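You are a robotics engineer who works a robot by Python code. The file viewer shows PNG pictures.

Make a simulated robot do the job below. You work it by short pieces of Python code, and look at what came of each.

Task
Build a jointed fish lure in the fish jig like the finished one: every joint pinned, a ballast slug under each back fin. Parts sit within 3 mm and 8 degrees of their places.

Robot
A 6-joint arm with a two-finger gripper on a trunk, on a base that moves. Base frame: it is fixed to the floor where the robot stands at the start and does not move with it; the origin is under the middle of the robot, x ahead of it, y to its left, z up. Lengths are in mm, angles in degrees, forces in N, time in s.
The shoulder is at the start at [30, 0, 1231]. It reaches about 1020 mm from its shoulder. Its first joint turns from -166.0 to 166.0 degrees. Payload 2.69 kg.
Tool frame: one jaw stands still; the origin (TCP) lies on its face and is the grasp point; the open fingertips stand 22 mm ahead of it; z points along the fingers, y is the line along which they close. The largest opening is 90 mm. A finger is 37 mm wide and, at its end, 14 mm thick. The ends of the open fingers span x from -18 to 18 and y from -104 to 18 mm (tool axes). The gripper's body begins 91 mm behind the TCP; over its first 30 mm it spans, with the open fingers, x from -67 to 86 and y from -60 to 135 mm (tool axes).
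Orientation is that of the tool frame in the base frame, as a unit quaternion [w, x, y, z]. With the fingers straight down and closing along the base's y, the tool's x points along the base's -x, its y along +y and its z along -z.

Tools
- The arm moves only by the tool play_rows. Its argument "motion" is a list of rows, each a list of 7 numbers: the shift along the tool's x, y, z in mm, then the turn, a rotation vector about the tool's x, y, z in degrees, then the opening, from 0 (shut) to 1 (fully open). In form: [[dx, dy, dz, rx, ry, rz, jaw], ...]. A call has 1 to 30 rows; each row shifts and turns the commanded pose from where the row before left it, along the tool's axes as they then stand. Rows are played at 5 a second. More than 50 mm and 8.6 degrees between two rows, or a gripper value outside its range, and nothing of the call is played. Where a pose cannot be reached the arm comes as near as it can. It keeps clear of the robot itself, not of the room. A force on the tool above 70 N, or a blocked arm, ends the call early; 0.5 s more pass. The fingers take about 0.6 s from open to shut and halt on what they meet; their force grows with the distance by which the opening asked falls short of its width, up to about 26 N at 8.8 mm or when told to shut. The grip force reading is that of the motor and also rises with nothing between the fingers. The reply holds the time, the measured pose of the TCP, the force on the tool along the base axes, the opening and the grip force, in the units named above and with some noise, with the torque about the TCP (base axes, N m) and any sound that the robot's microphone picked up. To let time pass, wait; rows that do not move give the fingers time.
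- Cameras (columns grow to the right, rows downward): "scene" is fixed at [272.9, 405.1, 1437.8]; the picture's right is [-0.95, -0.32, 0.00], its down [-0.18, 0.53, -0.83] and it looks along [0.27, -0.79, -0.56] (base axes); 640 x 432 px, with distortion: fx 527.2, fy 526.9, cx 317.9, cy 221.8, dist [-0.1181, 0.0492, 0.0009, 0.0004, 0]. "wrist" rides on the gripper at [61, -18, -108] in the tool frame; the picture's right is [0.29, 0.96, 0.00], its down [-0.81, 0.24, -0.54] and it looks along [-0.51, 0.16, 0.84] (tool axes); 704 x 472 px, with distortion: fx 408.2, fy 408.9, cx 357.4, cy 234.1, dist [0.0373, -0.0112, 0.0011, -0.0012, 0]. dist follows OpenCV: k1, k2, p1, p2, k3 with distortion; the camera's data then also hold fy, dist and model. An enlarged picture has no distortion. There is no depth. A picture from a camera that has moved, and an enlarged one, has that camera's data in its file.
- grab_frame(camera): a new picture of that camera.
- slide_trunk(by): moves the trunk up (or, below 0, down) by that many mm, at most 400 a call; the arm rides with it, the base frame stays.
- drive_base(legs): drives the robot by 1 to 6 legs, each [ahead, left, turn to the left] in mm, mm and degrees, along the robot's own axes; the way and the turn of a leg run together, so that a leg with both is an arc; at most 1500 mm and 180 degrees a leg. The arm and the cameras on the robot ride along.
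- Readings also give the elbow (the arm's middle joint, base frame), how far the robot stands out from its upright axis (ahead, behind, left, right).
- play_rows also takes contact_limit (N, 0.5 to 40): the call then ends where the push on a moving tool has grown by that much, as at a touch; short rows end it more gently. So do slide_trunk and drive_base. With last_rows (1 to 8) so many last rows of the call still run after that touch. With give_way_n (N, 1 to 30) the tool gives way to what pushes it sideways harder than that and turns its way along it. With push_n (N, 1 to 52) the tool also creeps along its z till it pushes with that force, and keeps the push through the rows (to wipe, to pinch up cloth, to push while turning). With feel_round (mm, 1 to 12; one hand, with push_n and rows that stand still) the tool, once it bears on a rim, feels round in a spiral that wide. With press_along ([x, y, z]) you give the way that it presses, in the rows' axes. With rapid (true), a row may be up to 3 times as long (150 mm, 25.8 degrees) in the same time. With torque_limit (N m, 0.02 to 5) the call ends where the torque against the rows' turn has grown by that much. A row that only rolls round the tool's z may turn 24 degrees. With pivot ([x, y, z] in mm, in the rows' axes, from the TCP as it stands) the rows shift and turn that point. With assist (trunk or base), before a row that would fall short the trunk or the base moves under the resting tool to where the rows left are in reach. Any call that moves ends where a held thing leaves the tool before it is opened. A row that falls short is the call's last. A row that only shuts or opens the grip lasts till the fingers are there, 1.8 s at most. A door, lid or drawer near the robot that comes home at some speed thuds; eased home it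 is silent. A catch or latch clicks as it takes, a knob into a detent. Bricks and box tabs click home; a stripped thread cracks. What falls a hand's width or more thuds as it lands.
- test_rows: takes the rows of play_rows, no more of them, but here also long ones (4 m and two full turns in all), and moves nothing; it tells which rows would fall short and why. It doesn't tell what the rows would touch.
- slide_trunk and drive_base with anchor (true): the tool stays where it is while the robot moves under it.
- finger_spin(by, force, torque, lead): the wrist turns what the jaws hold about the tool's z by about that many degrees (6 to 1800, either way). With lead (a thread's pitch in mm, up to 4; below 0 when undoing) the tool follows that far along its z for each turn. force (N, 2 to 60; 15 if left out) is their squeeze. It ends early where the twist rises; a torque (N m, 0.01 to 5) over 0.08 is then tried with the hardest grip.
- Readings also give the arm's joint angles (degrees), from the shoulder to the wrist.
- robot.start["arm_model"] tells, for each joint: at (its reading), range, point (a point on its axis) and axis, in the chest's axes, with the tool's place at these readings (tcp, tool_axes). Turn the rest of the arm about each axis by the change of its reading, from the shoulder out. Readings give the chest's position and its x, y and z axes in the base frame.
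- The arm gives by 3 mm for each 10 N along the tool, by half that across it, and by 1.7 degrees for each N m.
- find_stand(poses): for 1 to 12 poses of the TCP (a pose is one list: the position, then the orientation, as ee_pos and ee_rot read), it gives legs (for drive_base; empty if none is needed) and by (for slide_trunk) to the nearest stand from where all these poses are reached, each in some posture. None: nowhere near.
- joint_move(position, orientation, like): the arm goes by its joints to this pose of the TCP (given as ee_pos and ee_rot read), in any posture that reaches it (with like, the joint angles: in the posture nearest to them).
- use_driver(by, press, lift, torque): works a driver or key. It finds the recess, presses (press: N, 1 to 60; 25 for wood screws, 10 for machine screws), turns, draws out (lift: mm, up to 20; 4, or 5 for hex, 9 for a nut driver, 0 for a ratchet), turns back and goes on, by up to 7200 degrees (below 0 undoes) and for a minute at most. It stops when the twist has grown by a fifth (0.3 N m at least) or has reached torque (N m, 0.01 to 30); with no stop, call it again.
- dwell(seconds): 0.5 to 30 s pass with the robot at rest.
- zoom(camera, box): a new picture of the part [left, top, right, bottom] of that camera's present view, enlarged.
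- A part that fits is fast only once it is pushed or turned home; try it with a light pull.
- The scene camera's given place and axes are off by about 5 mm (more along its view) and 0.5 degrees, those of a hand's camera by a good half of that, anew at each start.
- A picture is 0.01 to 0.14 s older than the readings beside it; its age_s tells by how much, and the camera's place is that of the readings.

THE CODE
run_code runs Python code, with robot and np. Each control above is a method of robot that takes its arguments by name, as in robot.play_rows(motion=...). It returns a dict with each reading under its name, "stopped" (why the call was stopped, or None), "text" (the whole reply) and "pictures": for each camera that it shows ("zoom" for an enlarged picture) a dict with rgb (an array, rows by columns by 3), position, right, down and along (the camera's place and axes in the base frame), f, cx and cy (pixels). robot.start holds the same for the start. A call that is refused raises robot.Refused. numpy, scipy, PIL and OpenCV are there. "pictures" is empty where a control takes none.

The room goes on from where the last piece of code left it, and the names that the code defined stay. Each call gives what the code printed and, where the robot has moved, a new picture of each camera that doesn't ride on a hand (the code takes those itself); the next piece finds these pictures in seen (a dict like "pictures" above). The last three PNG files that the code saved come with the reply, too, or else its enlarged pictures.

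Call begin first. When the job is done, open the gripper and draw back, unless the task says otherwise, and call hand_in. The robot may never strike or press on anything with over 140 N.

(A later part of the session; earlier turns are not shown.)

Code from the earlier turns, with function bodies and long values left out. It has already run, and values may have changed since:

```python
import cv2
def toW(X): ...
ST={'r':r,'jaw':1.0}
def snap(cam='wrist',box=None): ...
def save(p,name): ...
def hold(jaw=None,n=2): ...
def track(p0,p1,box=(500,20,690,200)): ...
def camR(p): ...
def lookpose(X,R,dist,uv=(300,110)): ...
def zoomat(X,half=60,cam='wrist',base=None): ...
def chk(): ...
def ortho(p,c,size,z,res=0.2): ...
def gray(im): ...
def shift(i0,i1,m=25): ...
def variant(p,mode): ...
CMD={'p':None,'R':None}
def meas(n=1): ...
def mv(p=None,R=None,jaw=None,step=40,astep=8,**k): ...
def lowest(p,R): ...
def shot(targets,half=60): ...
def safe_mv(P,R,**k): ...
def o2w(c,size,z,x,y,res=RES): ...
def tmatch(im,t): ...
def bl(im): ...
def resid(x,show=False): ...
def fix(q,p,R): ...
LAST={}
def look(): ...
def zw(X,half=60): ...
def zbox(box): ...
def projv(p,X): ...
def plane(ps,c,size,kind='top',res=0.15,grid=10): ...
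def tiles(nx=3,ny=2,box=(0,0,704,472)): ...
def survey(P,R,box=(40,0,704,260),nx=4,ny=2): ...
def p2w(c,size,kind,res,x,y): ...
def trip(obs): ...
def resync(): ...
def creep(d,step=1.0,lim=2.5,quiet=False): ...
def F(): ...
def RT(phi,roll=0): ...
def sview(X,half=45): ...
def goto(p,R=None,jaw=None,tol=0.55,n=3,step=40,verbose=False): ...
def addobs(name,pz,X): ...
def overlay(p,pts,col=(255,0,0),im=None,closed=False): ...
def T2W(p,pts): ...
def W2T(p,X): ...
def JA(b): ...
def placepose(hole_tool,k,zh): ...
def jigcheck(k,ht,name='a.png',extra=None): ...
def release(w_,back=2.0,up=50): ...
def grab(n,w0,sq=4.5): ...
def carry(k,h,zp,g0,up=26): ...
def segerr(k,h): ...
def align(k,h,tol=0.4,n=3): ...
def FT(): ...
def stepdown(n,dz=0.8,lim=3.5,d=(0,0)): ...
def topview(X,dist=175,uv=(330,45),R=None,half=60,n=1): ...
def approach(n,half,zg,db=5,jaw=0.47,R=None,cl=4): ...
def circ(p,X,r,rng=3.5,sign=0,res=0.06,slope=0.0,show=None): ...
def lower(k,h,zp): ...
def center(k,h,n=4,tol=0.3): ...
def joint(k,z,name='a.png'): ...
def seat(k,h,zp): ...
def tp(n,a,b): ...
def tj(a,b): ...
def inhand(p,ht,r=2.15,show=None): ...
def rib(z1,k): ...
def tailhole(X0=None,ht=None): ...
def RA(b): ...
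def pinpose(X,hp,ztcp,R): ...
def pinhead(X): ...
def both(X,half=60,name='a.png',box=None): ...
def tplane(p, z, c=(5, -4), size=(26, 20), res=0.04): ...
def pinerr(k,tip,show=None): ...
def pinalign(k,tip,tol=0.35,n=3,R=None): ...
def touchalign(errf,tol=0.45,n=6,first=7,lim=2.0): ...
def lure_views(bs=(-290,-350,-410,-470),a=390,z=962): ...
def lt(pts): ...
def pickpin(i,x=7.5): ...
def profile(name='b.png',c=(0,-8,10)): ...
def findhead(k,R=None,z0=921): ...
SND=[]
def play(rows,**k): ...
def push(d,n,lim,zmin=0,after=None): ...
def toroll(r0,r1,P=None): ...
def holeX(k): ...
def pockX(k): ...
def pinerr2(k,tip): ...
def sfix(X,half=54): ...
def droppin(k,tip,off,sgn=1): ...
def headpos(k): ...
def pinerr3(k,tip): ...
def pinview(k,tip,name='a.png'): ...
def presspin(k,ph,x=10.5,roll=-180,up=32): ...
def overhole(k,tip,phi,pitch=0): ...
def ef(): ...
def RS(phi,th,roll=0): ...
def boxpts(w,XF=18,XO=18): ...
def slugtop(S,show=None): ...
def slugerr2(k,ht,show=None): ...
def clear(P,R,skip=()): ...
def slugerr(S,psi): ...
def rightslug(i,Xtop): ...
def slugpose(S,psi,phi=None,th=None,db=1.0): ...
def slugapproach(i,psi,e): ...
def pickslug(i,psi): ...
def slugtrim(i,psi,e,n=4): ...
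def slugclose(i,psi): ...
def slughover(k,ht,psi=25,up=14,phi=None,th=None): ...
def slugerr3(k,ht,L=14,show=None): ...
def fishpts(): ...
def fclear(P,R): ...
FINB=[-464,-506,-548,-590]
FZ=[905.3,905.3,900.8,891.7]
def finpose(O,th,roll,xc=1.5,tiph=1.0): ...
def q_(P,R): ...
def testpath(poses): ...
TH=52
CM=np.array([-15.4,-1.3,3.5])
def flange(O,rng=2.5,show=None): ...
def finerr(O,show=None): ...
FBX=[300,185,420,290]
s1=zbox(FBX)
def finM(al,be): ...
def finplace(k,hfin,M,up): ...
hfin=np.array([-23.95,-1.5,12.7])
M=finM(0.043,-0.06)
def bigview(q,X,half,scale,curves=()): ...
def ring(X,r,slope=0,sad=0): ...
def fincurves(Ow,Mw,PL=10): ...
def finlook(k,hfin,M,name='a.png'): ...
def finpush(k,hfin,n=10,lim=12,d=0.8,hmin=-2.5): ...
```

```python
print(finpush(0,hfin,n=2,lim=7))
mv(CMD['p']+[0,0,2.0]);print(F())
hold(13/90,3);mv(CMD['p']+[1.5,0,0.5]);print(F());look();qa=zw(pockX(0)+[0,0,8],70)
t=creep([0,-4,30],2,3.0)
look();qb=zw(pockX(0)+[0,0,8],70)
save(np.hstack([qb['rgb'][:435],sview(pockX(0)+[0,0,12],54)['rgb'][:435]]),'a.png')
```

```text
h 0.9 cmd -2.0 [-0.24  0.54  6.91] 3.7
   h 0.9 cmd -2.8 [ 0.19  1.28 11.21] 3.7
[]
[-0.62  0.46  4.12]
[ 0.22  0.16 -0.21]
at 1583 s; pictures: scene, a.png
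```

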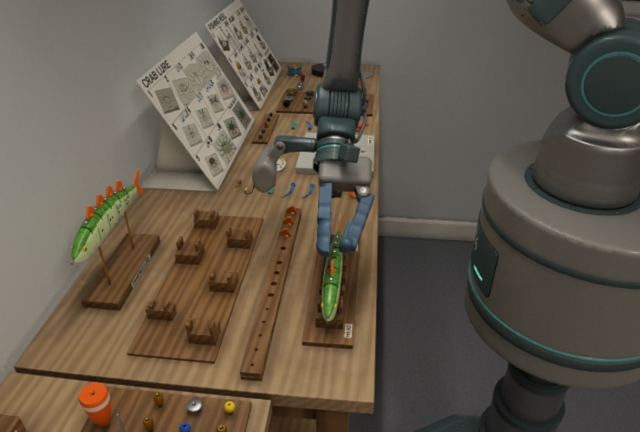

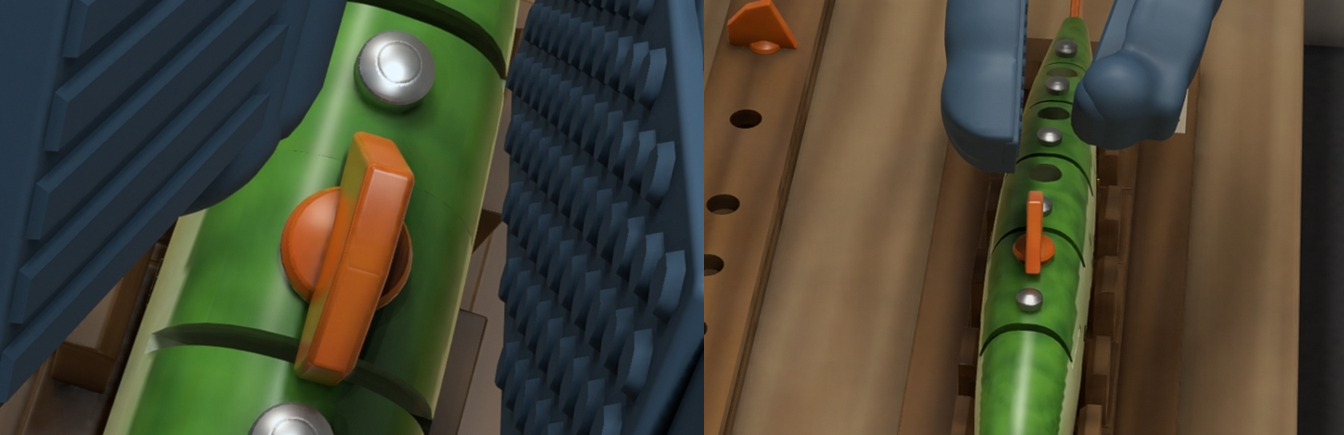

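```python
save(plane(qb,pockX(0)+[0,0,2.5],(50,26),'top',0.07,5),'c.png')
def finapproach(i):
    O=np.array([511.2,FINB[i],837.5]);Pp,Rp=finpose(O,TH,-90);print(clear(Pp,Rp,skip=('fins',)))
    mv([CMD['p'][0],CMD['p'][1],992],jaw=14/90,step=15)
    if not safe_mv(Pp+[0,2,115],Rp,step=30,astep=7): return None
    if creep([0,0,-85],5,2.5): return None
    goto(Pp+[0,2,25],Rp,n=2,tol=0.8,step=5);e,s=finerr(O)
    if s<0.3: return None
    if creep([-e[0],1.7-e[1],8-e[2]],2,2.0): return None
    e,s=finerr(O)
    if s<0.3 or e[1]<0.4: return None
    t=creep([-0.7*e[0],0.5*(1.2-e[1]),-12],0.7,2.0);e,s=finerr(O)
    if not t or abs(e[2]+1.3)>1.3: return None
    mv(CMD['p']+[0,0,1.1]);e,s=finerr(O)
    for j in range(3):
        if abs(e[1]-0.3)<0.5: break
        mv(CMD['p']+[0,-np.sign(e[1]-0.3)*max(0.7,0.8*abs(e[1]-0.3)),0]);e,s=finerr(O)
    print(F());return O
O=finapproach(1);print(O)
save(np.hstack([LAST['zz']['rgb'][:435],sview(np.array([511,FINB[1],850.]),54)['rgb'][:435]]),'a.png')
```

```text
[('h1c', 12.1), ('hb', 14.0), ('h4c', 28.2)]
  flange [ 511.2  -505.34  837.5 ] 0.53 err [ 0.28  0.77 25.49] tool [-44.04  -2.05  28.4 ]
  flange [ 511.56 -505.64  837.5 ] 0.49 err [-0.21  1.59  9.11] tool [-31.49  -2.88  17.86]
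  touch: stopped in row 17: the force on the tool changed by as much as was asked; the commanded po p [ 504.96 -502.87  863.59] F [-1.03 -1.82  1.5 ] mean [-0.47 -0.89  1.69]
  flange [ 510.9  -505.52  837.5 ] 0.49 err [-0.71  1.38 -0.59] tool [-24.18  -2.65  11.46]
  flange [ 511.32 -506.12  837.5 ] 0.51 err [-1.02  1.77 -0.96] tool [-24.06  -3.07  11.02]
  flange [ 512.64 -505.4   837.5 ] 0.49 err [-0.9   0.8  -0.11] tool [-24.66  -2.08  11.64]
[-0.1  -0.44 -0.2 ]
[ 511.2 -506.   837.5]
at 1603 s; pictures: scene, c.png, a.png
```

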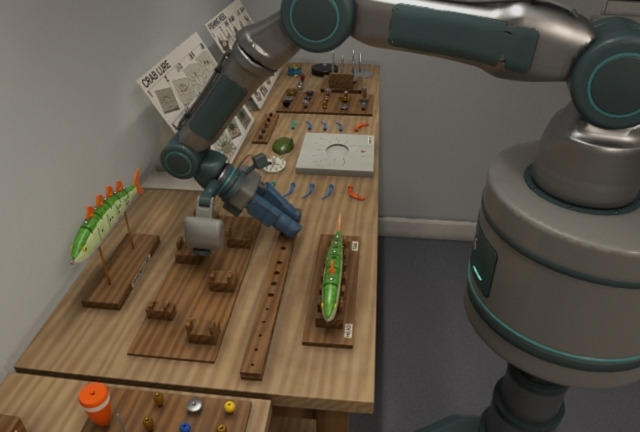

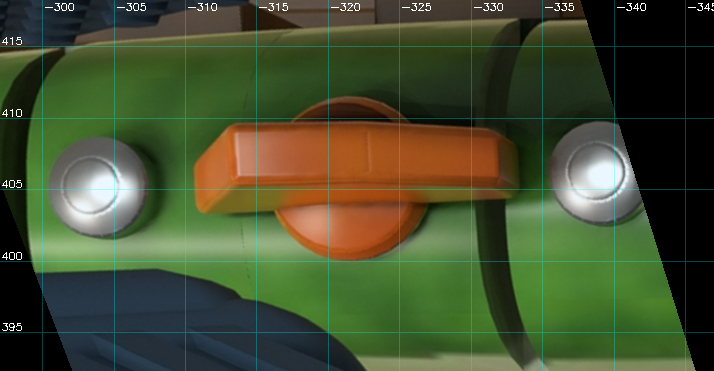

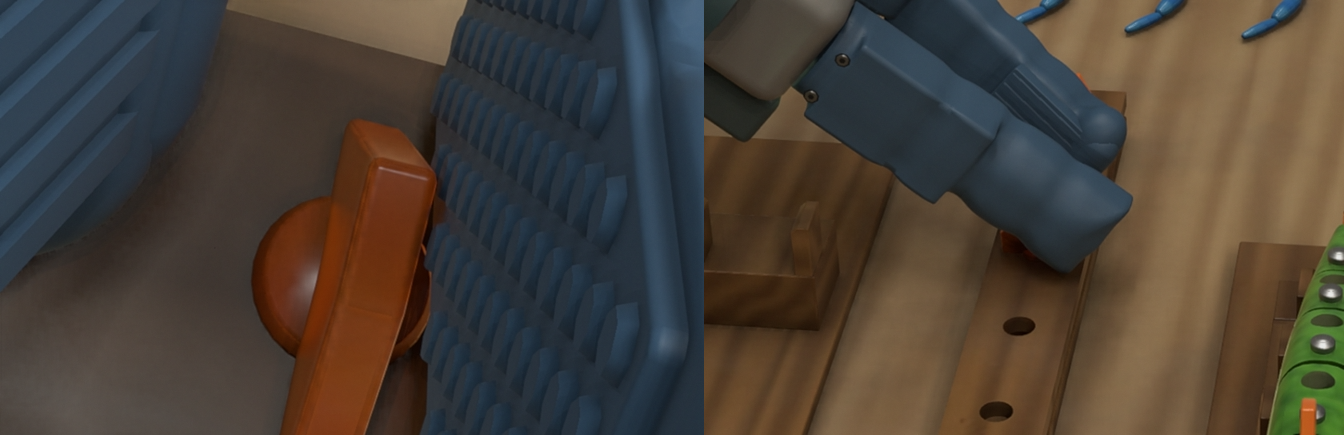

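```python
def fintrim(O):
    for j in range(3):
        e,s=finerr(O);d=np.array([0.5,0.4,0.0])-e
        if abs(d[0])<0.65 and abs(d[1])<0.5 and abs(d[2])<0.7: break
        mv(CMD['p']+0.8*d+[0,0,0.15])
    return e
def finclose(O):
    e,s=finerr(O);X,_=flange(O);h=W2T(LAST['zz'],X);sA=zbox(FBX)
    hold(9.5/90,2);hold(6/90,3);hold(0.0,4);print(F(),ST['r']['gripper_width'],ST['r']['grip_force'])
    t=creep([0,0,4],0.7,5.0);print(F());t=creep([0,0,12],1.0,5.0);ST['r']=robot.dwell(seconds=1);look();sB=zbox(FBX);print(F(),ST['r']['gripper_width'],ST['r']['grip_force'])
    return h,sA,sB
sF0=s1
fintrim(O);h1,sA1,sB1=finclose(O);print(h1)
crop=lambda q:cv2.resize(q['rgb'][150:450,150:400],None,fx=1.6,fy=1.6,interpolation=cv2.INTER_CUBIC)
save(np.hstack([crop(sA1),crop(sB1),crop(sF0)]),'a.png')
```

```text
flange [ 512.64 -505.4   837.5 ] 0.48 err [-0.89  0.85 -0.21] tool [-24.57  -2.13  11.58]
  flange [ 511.14 -505.7   837.5 ] 0.44 err [0.39 0.45 1.8 ] tool [-25.36  -1.74  13.82]
  flange [ 511.68 -505.52  837.5 ] 0.44 err [ 0.31  0.72 -0.18] tool [-23.86  -2.01  12.52]
  flange [ 511.68 -505.52  837.5 ] 0.43 err [ 0.31  0.72 -0.18] tool [-23.86  -2.01  12.52]
[-0.5  -0.12  1.14] 3.8 23.4
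[-0.43  0.38 -0.12]
[-0.14 -0.2  -0.01] 3.8 23.9
[-23.9   -2.01  12.47]
at 1618 s; pictures: scene, a.png
```

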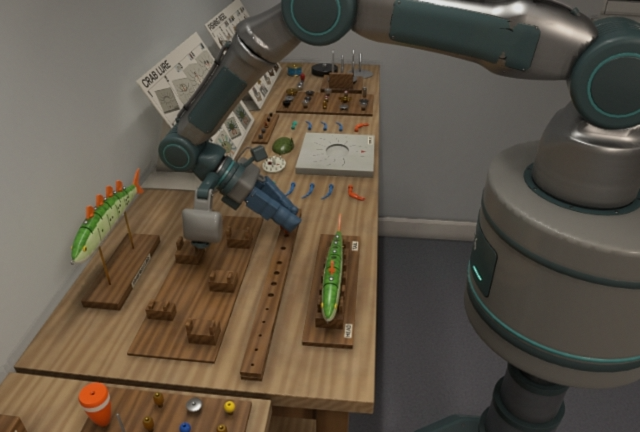

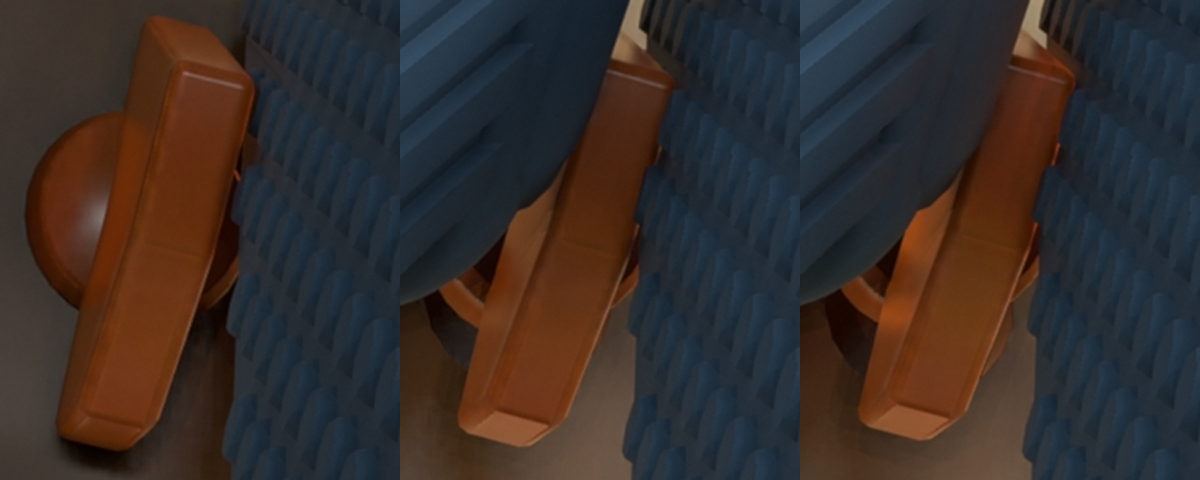

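```python
def fincarry(k,hfin,M,up=15):
    Pl,Rl=finplace(k,hfin,M,up);Pl=Pl+[0.8,-0.6,0]
    mv([CMD['p'][0],CMD['p'][1],985],step=15)
    if not safe_mv([Pl[0],Pl[1],995],Rl,step=20,astep=5): return False
    if creep([0,0,Pl[2]+8-995],4,2.5): return False
    goto(Pl,Rl,n=2,tol=0.7,step=4);return True
hf1=np.array([-24.0,-1.5,12.4])
print(fincarry(1,hf1,M));finlook(1,hf1,M);
```

```text
True
  O [ 407.46 -356.61  920.88] | pocket [ 0.8  -0.15] 0.23 | via pin [0.5  0.51] 0.82 | kin [1.76 0.99] | h 15.6 [ 0.19 -0.   -0.09]
at 1631 s; pictures: scene, a.png
```

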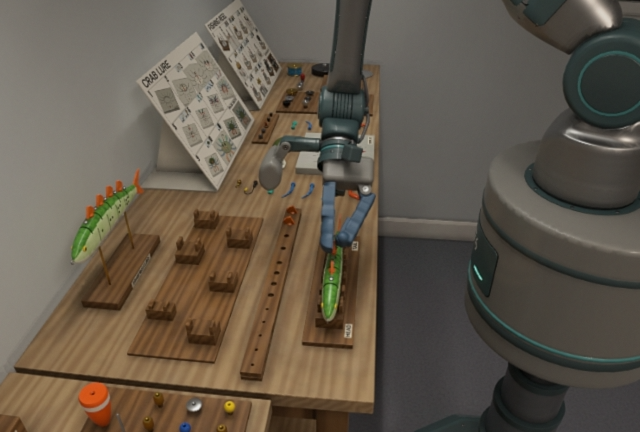

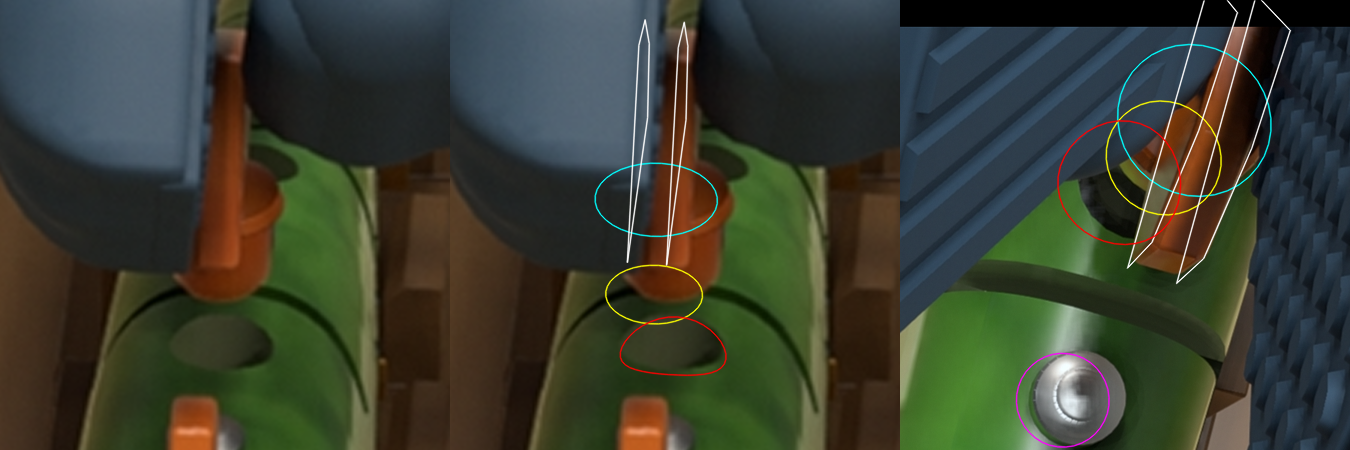

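```python
t=creep([0,-0.7,-5.5],1.0,2.0)
finlook(1,hf1,M);
```

```text
O [ 406.93 -358.35  915.89] | pocket [ 1.11 -1.23] 0.21 | via pin [ 1.05 -0.63] 0.79 | kin [ 1.23 -0.75] | h 10.6 [-0.05  0.15  0.12]
at 1634 s; pictures: scene, a.png
```

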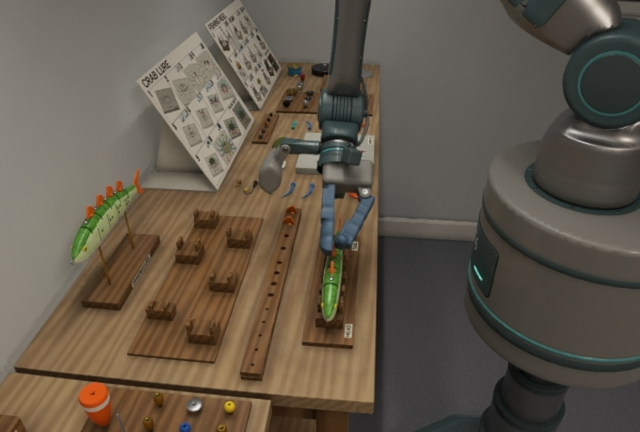

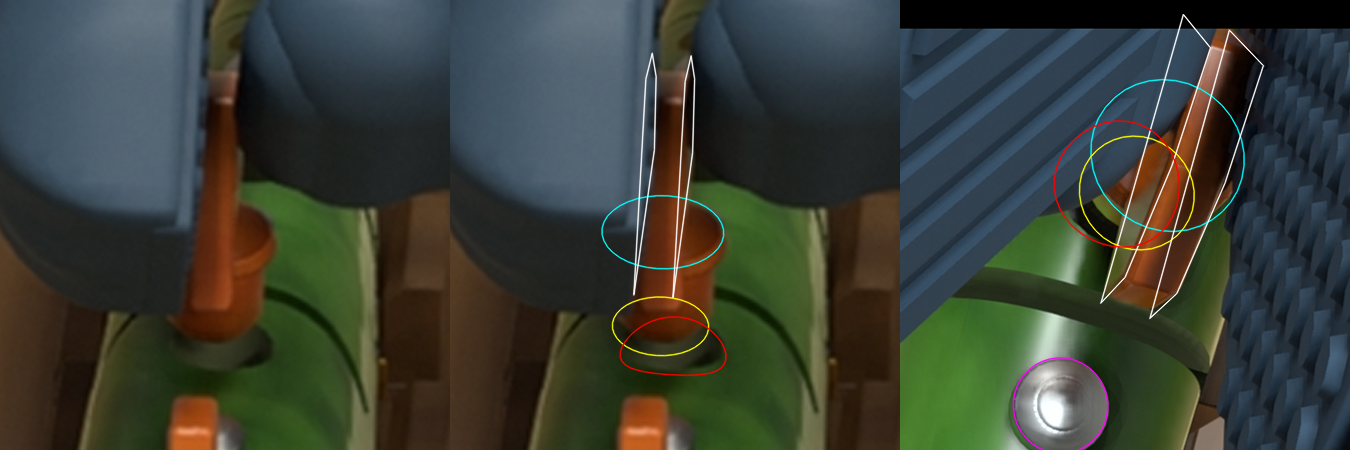

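```python
t=creep([-0.6,0.1,-1.2],0.7,2.0);finlook(1,hf1,M,'b.png')
t=creep([0,0,-6],0.6,2.0)
finlook(1,hf1,M)
if not t:
    print(finpush(1,hf1,n=9,lim=7));finlook(1,hf1,M);
```

```text
O [ 407.46 -358.62  913.57] | pocket [ 1.1  -1.02] 0.21 | via pin [ 1.04 -0.48] 0.78 | kin [ 1.76 -1.02] | h 8.3 [ 0.08  0.13 -0.05]
  O [ 408.1  -358.63  908.17] | pocket [ 3.6  -2.65] 0.2 | via pin [ 0.72 -0.61] 0.81 | kin [ 2.4  -1.03] | h 2.9 [-0.66 -0.07  0.29]
   h 2.0 cmd 1.5 [-0.33 -0.03  0.1 ] 3.8
   h 0.4 cmd 0.7 [-0.4  -0.04 -0.03] 3.8
   h -0.1 cmd -0.1 [ 0.13 -0.09 -0.2 ] 3.8
   h -0.0 cmd -0.9 [-0.09  0.39 -0.3 ] 3.8
   >> heard: snap
   h -0.0 cmd -1.7 [-0.7   0.3   3.74] 3.8
['heard: snap']
  O [ 408.04 -359.08  905.27] | pocket [ 4.02 -1.24] 0.2 | via pin [ 0.42 -0.64] 0.81 | kin [ 2.34 -1.48] | h -0.0 [-1.14  0.24  4.14]
at 1645 s; pictures: scene, b.png, a.png
```

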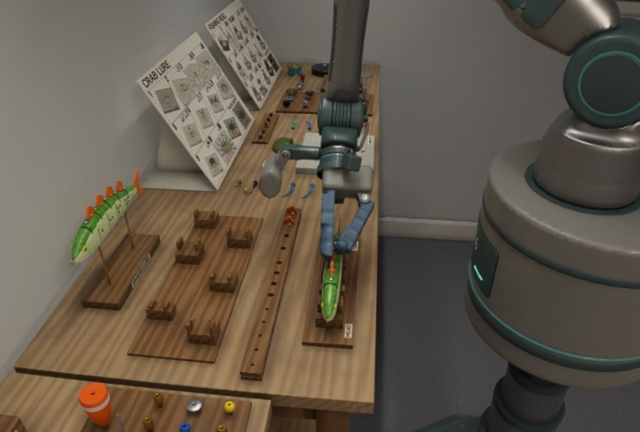

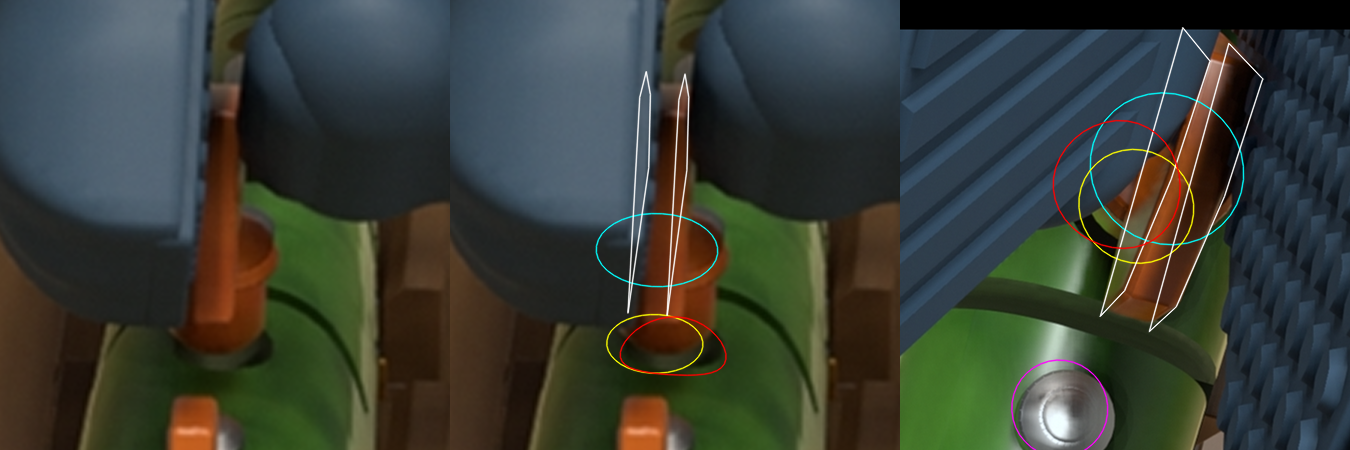

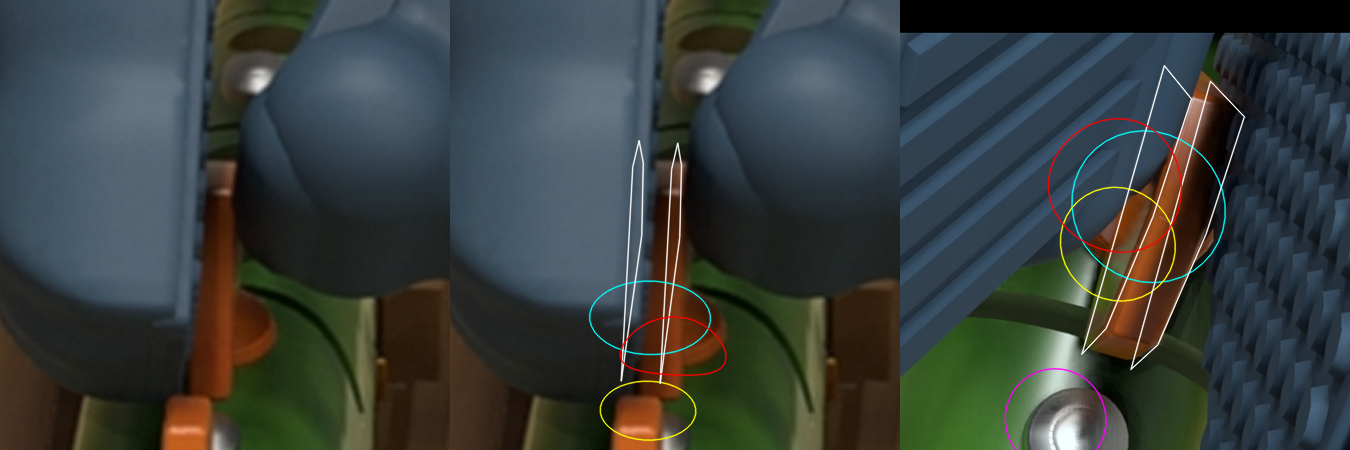

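```python
mv(CMD['p']+[-0.8,0,-0.6]);print(F())
print(finpush(1,hf1,n=1,lim=7))
mv(CMD['p']+[0,0,2.2]);print(F())
hold(13/90,3);mv(CMD['p']+[1.5,0,0.5]);print(F())
t=creep([0,-4,30],2,3.0)
look();qb=zw(pockX(1)+[0,0,8],70)
save(np.hstack([qb['rgb'][:435],sview(pockX(1)+[0,0,12],54)['rgb'][:435]]),'a.png')
save(plane(qb,pockX(1)+[0,0,2.5],(50,26),'top',0.07,5),'c.png')
```

```text
[-0.48  1.07  7.44]
   h -0.1 cmd -3.1 [-0.87  0.58  7.4 ] 3.8
[]
[-0.75  0.46  4.27]
[-0.06 -0.09  0.19]
at 1654 s; pictures: scene, a.png, c.png
```

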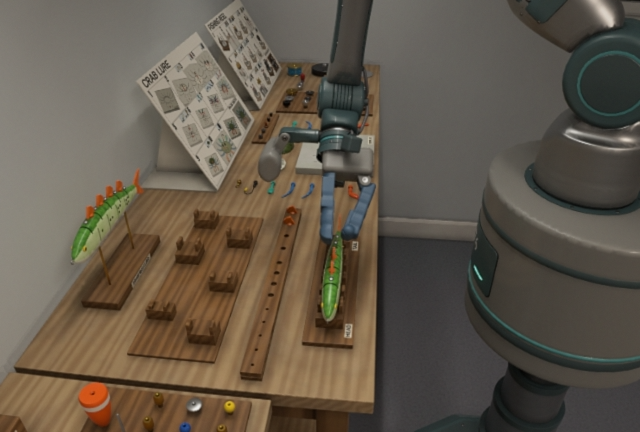

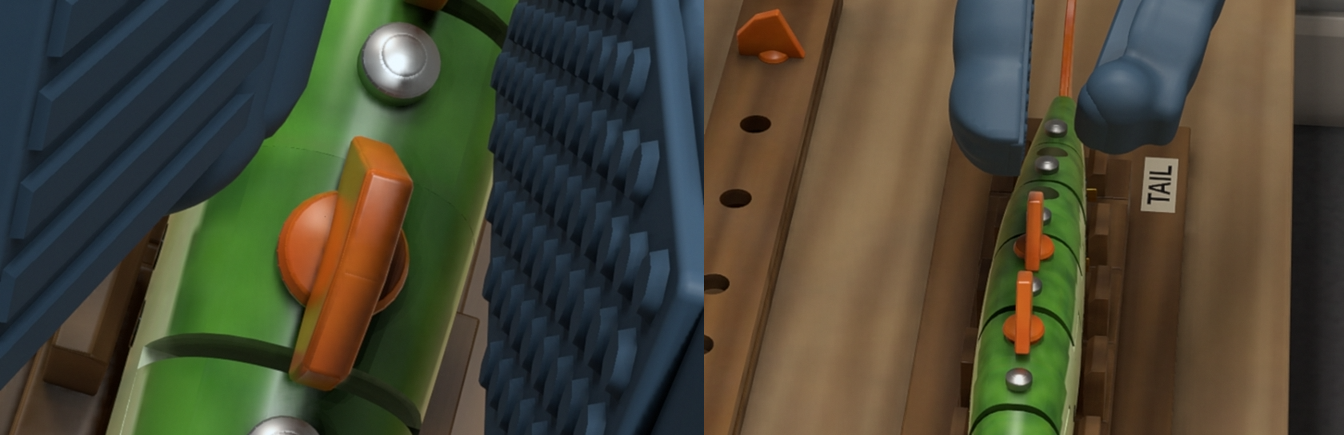

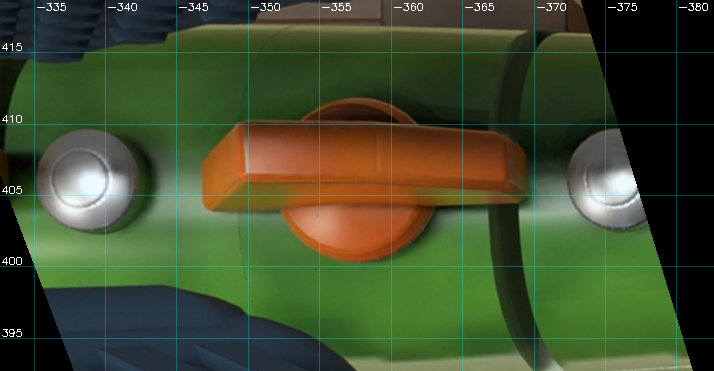

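```python
XC=4.3
def finpose(O,th,roll,xc=None,tiph=1.0):
    xc=XC if xc is None else xc
    R=RS(0,th,roll);u=-R[:,2]*[1,1,0];u/=np.linalg.norm(u)
    hc=tiph+(22-CM[2])*np.cos(np.radians(th))
    return O+xc*u+[0,0,hc]-R@CM,R
O=finapproach(2);print(O)
if O is not None: fintrim(O)
save(np.hstack([LAST['zz']['rgb'][:435],sview(np.array([511,FINB[2],850.]),54)['rgb'][:435]]),'a.png')
```

```text
[('hb', 13.2), ('rack', 31.8), ('h1c', 34.4)]
  flange [ 511.44 -547.1   837.5 ] 0.52 err [-0.53  0.64 25.05] tool [-42.74  -1.83  29.3 ]
  flange [ 511.56 -547.4   837.5 ] 0.5 err [0.06 1.65 8.26] tool [-29.09  -2.89  19.5 ]
  touch: stopped in row 16: the force on the tool changed by as much as was asked; the commanded po p [ 508.76 -543.75  862.98] F [-0.13 -0.59  1.3 ] mean [-0.53 -0.17  1.8 ]
  flange [ 511.68 -546.98  837.5 ] 0.5 err [-0.49  1.94 -1.2 ] tool [-21.93  -3.22  13.3 ]
  flange [ 511.62 -547.4   837.5 ] 0.51 err [-0.27  1.97  0.7 ] tool [-23.3   -3.23  14.64]
  flange [ 511.62 -546.86  837.5 ] 0.44 err [-0.15  0.98  0.19] tool [-22.83  -2.24  14.42]
  flange [ 511.68 -546.86  837.5 ] 0.44 err [-0.15  1.02  0.24] tool [-22.86  -2.28  14.45]
  flange [ 511.8 -547.4  837.5] 0.41 err [0.19 0.47 1.3 ] tool [-23.51  -1.71  15.35]
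[-0.16 -0.07 -0.16]
[ 511.2 -548.   837.5]
  flange [ 511.8  -547.34  837.5 ] 0.41 err [0.2  0.46 1.3 ] tool [-23.5   -1.7   15.35]
  flange [ 511.92 -547.28  837.5 ] 0.42 err [ 0.04  0.53 -0.41] tool [-22.23  -1.81  14.2 ]
at 1680 s; pictures: scene, a.png
```

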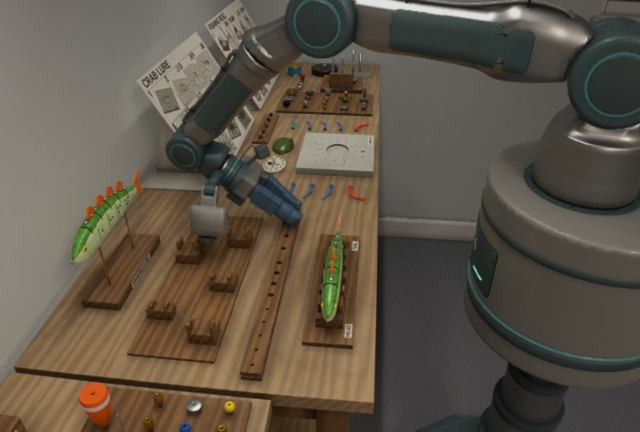

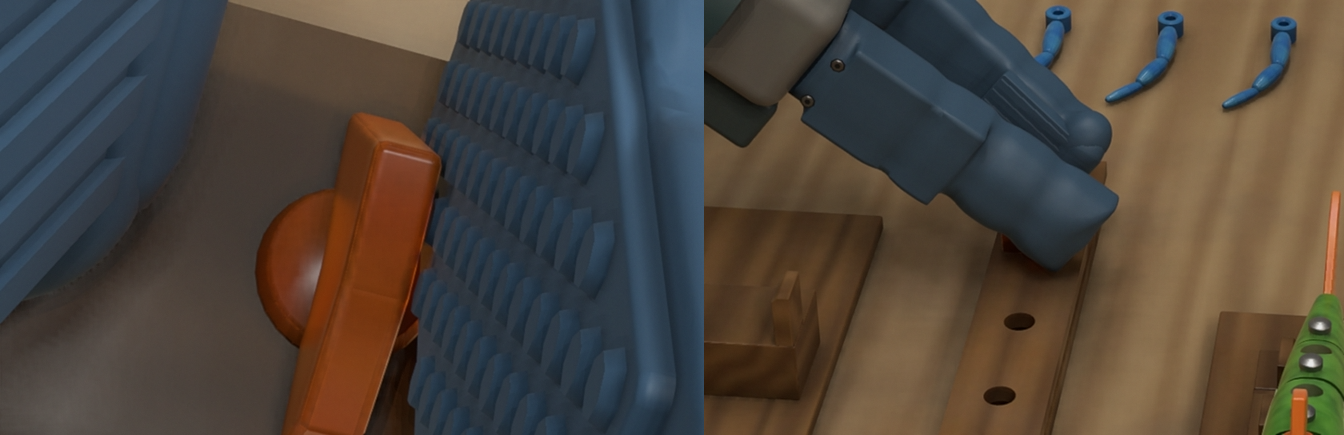

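```python
h2,sA2,sB2=finclose(O);print(h2)
crop=lambda q:cv2.resize(q['rgb'][120:430,150:400],None,fx=1.6,fy=1.6,interpolation=cv2.INTER_CUBIC)
save(np.hstack([crop(sA2),crop(sB2),crop(sB1)]),'a.png')
```

```text
flange [ 511.92 -547.28  837.5 ] 0.42 err [ 0.04  0.53 -0.41] tool [-22.23  -1.81  14.2 ]
[-0.24  0.33  0.26] 4.0 23.7
[-2.66  0.34 -0.37]
[ 0.13 -0.15 -0.11] 4.0 24.0
[-22.23  -1.81  14.2 ]
at 1692 s; pictures: scene, a.png
```

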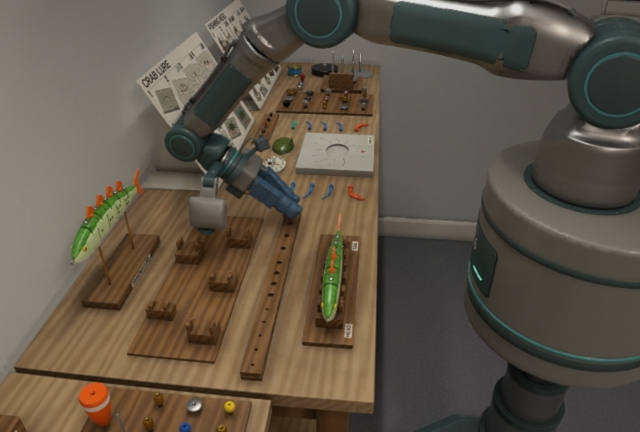

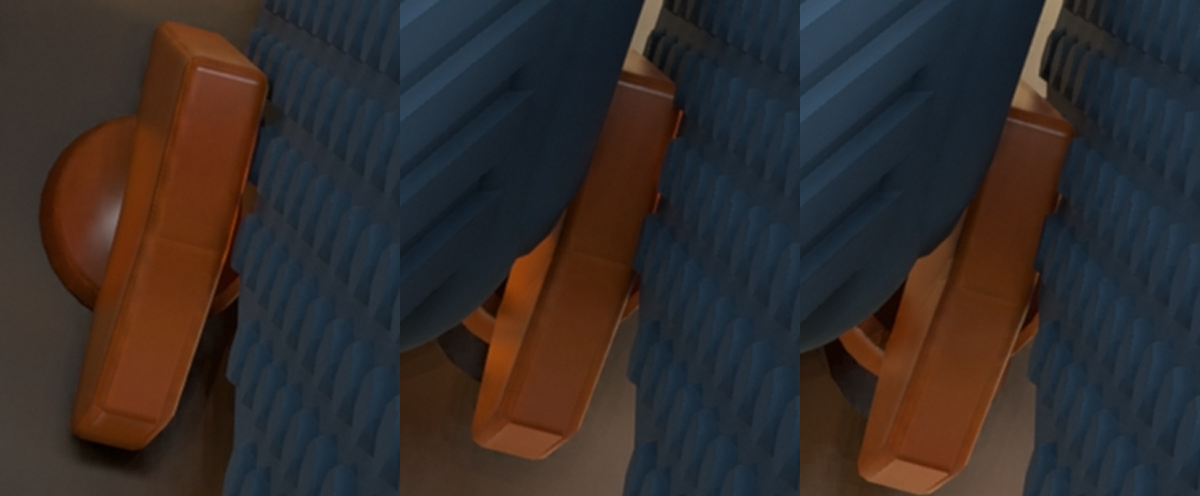

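```python
hf2=np.array([-22.4,-1.4,14.0]);M2=finM(0.025,-0.025)
print(fincarry(2,hf2,M2,up=17));finlook(2,hf2,M2);
```

```text
True
  O [ 406.34 -393.96  917.99] | pocket [-2.16  2.  ] 0.27 | via pin [-0.6  -1.54] 0.87 | kin [ 0.24 -0.46] | h 17.2 [-0.21 -0.23  0.01]
at 1705 s; pictures: scene, a.png
```

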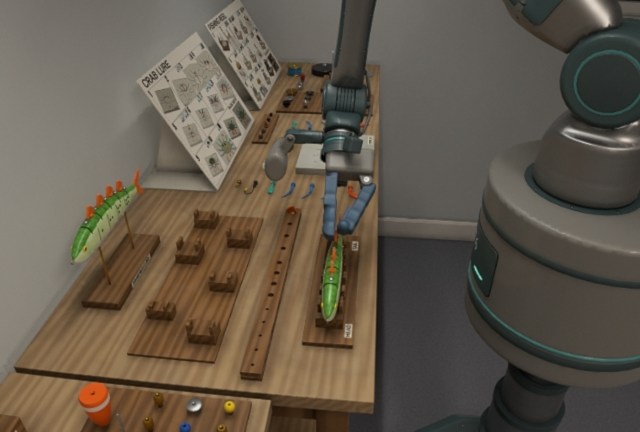

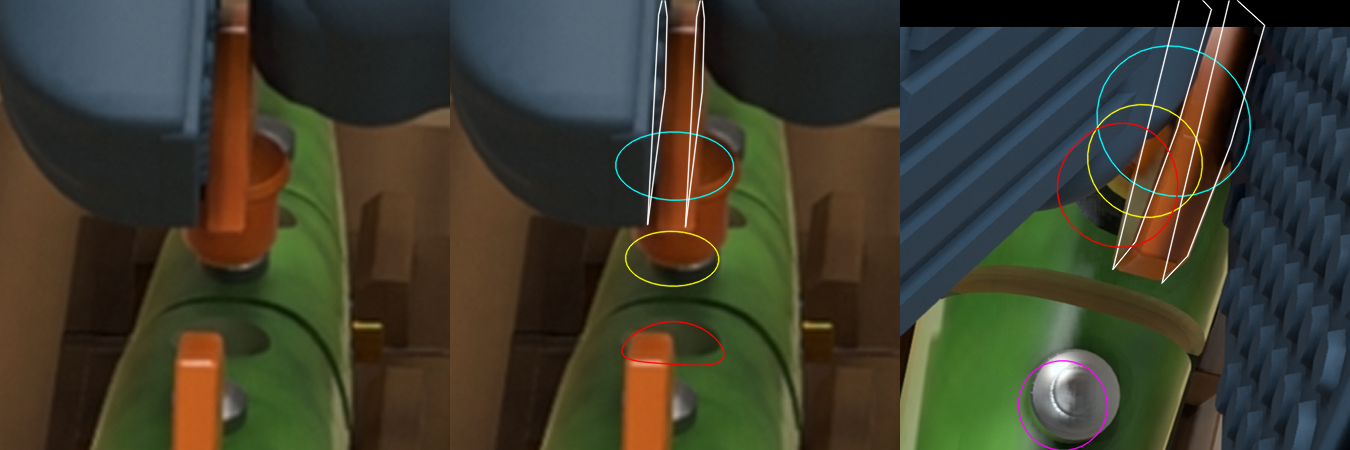

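```python
t=creep([1.0,0.9,-5.5],1.0,2.0)
finlook(2,hf2,M2);
```

```text
O [ 406.   -394.86  912.5 ] | pocket [ 2.3  -3.82] 0.2 | via pin [-1.   -0.46] 0.87 | kin [-0.1  -1.36] | h 11.7 [-0.3   0.12 -0.38]
at 1707 s; pictures: scene, a.png
```

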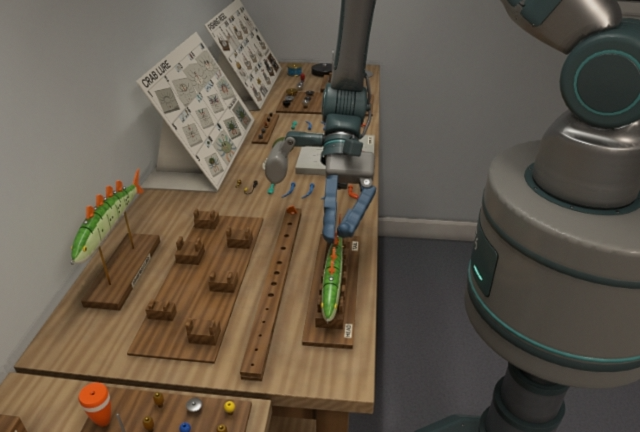

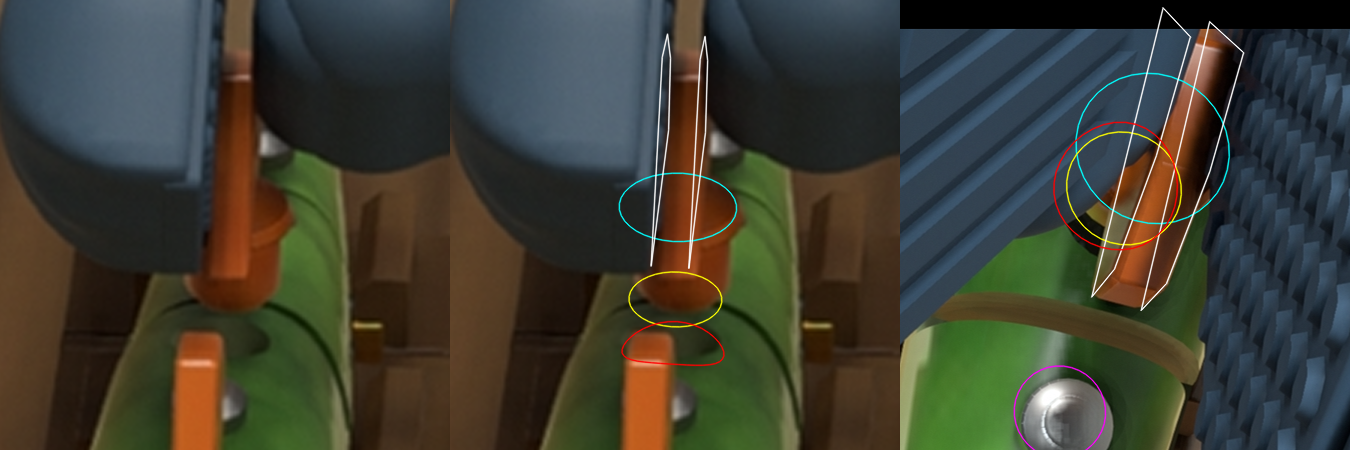

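```python
def finalign(k,hf,M_,tgt=(0.4,-0.45),n=3,dz=-0.5):
    for j in range(n+1):
        Ow,Xp,Xh=finlook(k,hf,M_);e=(Ow-Xh-(pockX(k)-holeX(k+1)))[:2]-tgt
        if np.abs(e).max()<0.45 or j==n: break
        mv(CMD['p']+[-0.8*e[0],-0.8*e[1],dz])
    return e
print(finalign(2,hf2,M2,tgt=(0.3,-0.45),dz=-0.8))
```

```text
O [ 406.05 -394.87  912.5 ] | pocket [ 0.13 -1.13] 0.18 | via pin [-0.95 -0.47] 0.87 | kin [-0.05 -1.37] | h 11.7 [-0.4  -0.02  0.24]
  O [ 407.63 -392.42  911.76] | pocket [0.87 0.42] 0.24 | via pin [0.51 0.66] 0.84 | kin [1.53 1.08] | h 11.0 [0.25 0.2  0.16]
  O [ 406.94 -393.67  910.82] | pocket [ 0.06 -1.07] 0.2 | via pin [-0.36 -0.77] 0.86 | kin [ 0.84 -0.17] | h 10.0 [-0.12  0.25  0.15]
  O [ 408.49 -393.55  909.22] | pocket [ 0.65 -0.47] 0.2 | via pin [ 0.83 -0.35] 0.81 | kin [ 2.39 -0.05] | h 8.4 [ 0.18  0.14 -0.01]
[0.53 0.1 ]
at 1714 s; pictures: scene, a.png
```

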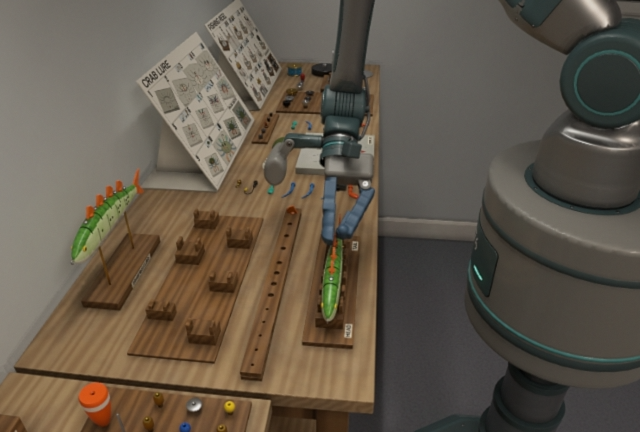

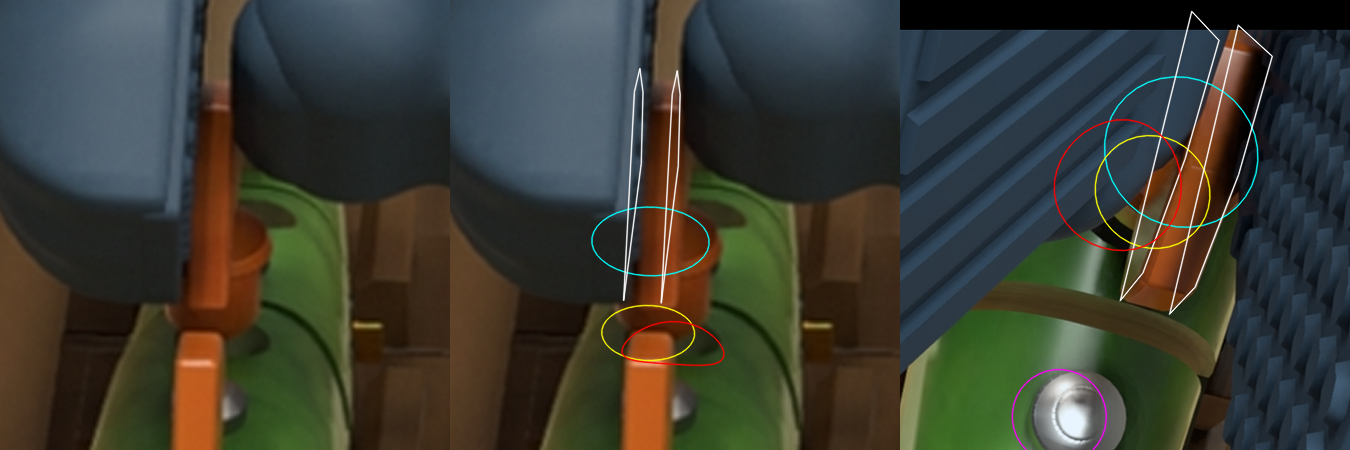

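```python
t=creep([-0.6,0,-1.2],0.6,2.0);finlook(2,hf2,M2,'b.png')
t=creep([0,0,-4.5],0.6,2.0)
finlook(2,hf2,M2);
```

```text
O [ 408.36 -394.17  907.31] | pocket [ 3.1  -2.41] 0.2 | via pin [ 0.88 -0.25] 0.79 | kin [ 2.26 -0.67] | h 6.5 [0.02 0.09 0.21]
  O [ 407.65 -394.76  905.51] | pocket [ 3.29 -1.8 ] 0.21 | via pin [ 0.29 -1.32] 0.8 | kin [ 1.55 -1.26] | h 4.7 [-0.43  0.66  0.09]
at 1719 s; pictures: scene, b.png, a.png
```

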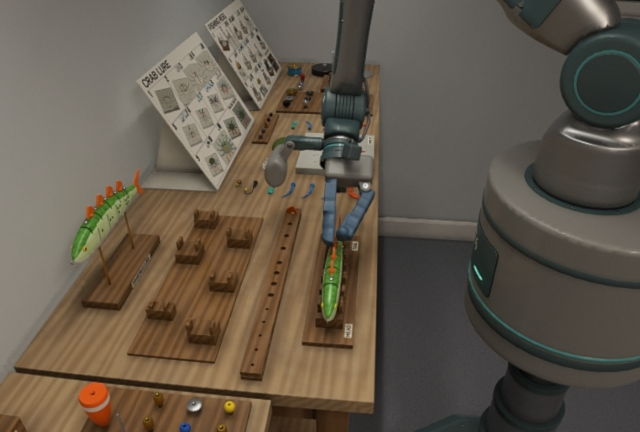

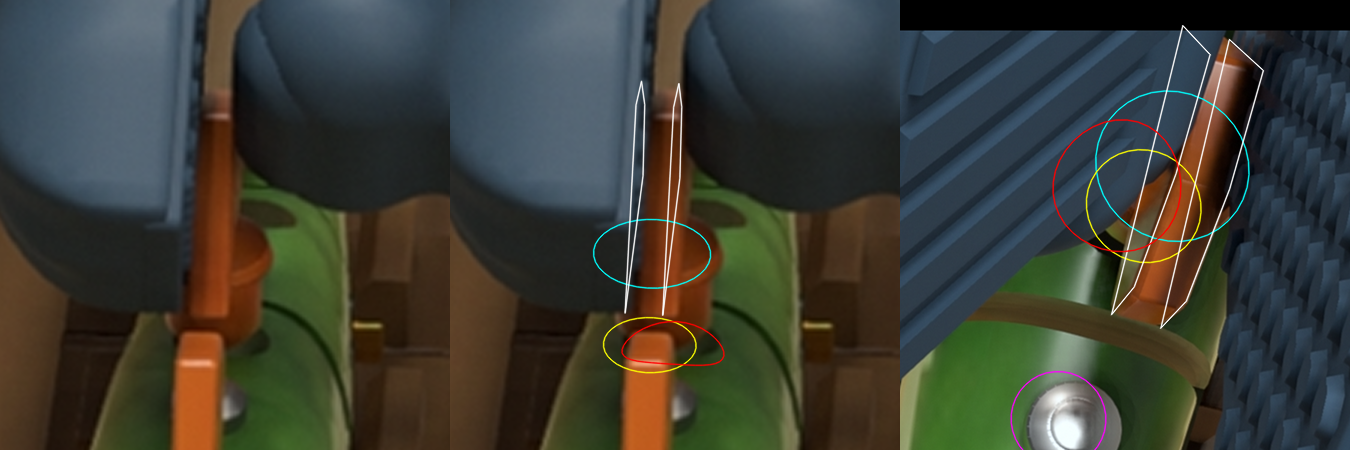

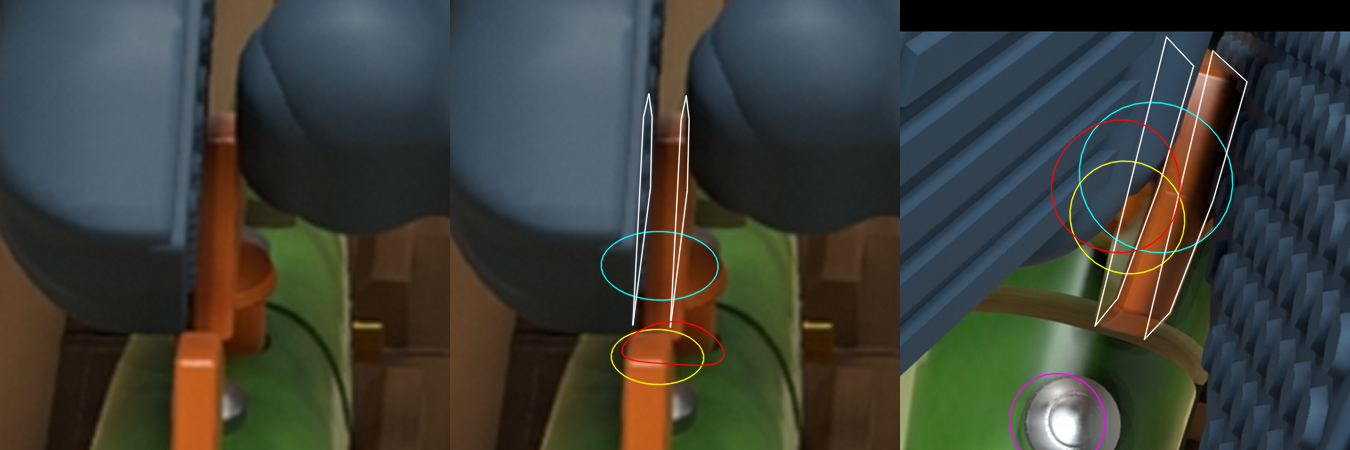

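```python
mv(CMD['p']+[0,0.5,-0.6])
print(finpush(2,hf2,n=10,lim=7));finlook(2,hf2,M2);
```

```text
h 2.8 cmd 2.0 [ 0.11 -0.17  0.3 ] 4.0
   h 2.2 cmd 1.2 [-0.35  0.07  0.54] 4.0
   h 1.4 cmd 0.4 [-0.1  -0.39 -0.18] 4.0
   h -0.2 cmd -0.4 [0.   0.02 0.45] 4.0
   h -0.9 cmd -1.2 [ 0.2  -0.35  0.4 ] 4.0
   h -1.2 cmd -2.0 [ 0.48 -0.16  3.15] 4.0
   h -0.8 cmd -2.8 [-0.57 -1.32  6.42] 4.0
   h -0.9 cmd -3.6 [-0.41  0.43  7.27] 4.0
[]
  O [ 406.92 -393.5   899.89] | pocket [ 1.48 -2.16] 0.14 | via pin [-0.08 -0.06] 0.76 | kin [ 0.82 -0.  ] | h -0.9 [-0.22  0.43  7.68]
at 1728 s; pictures: scene, a.png
```

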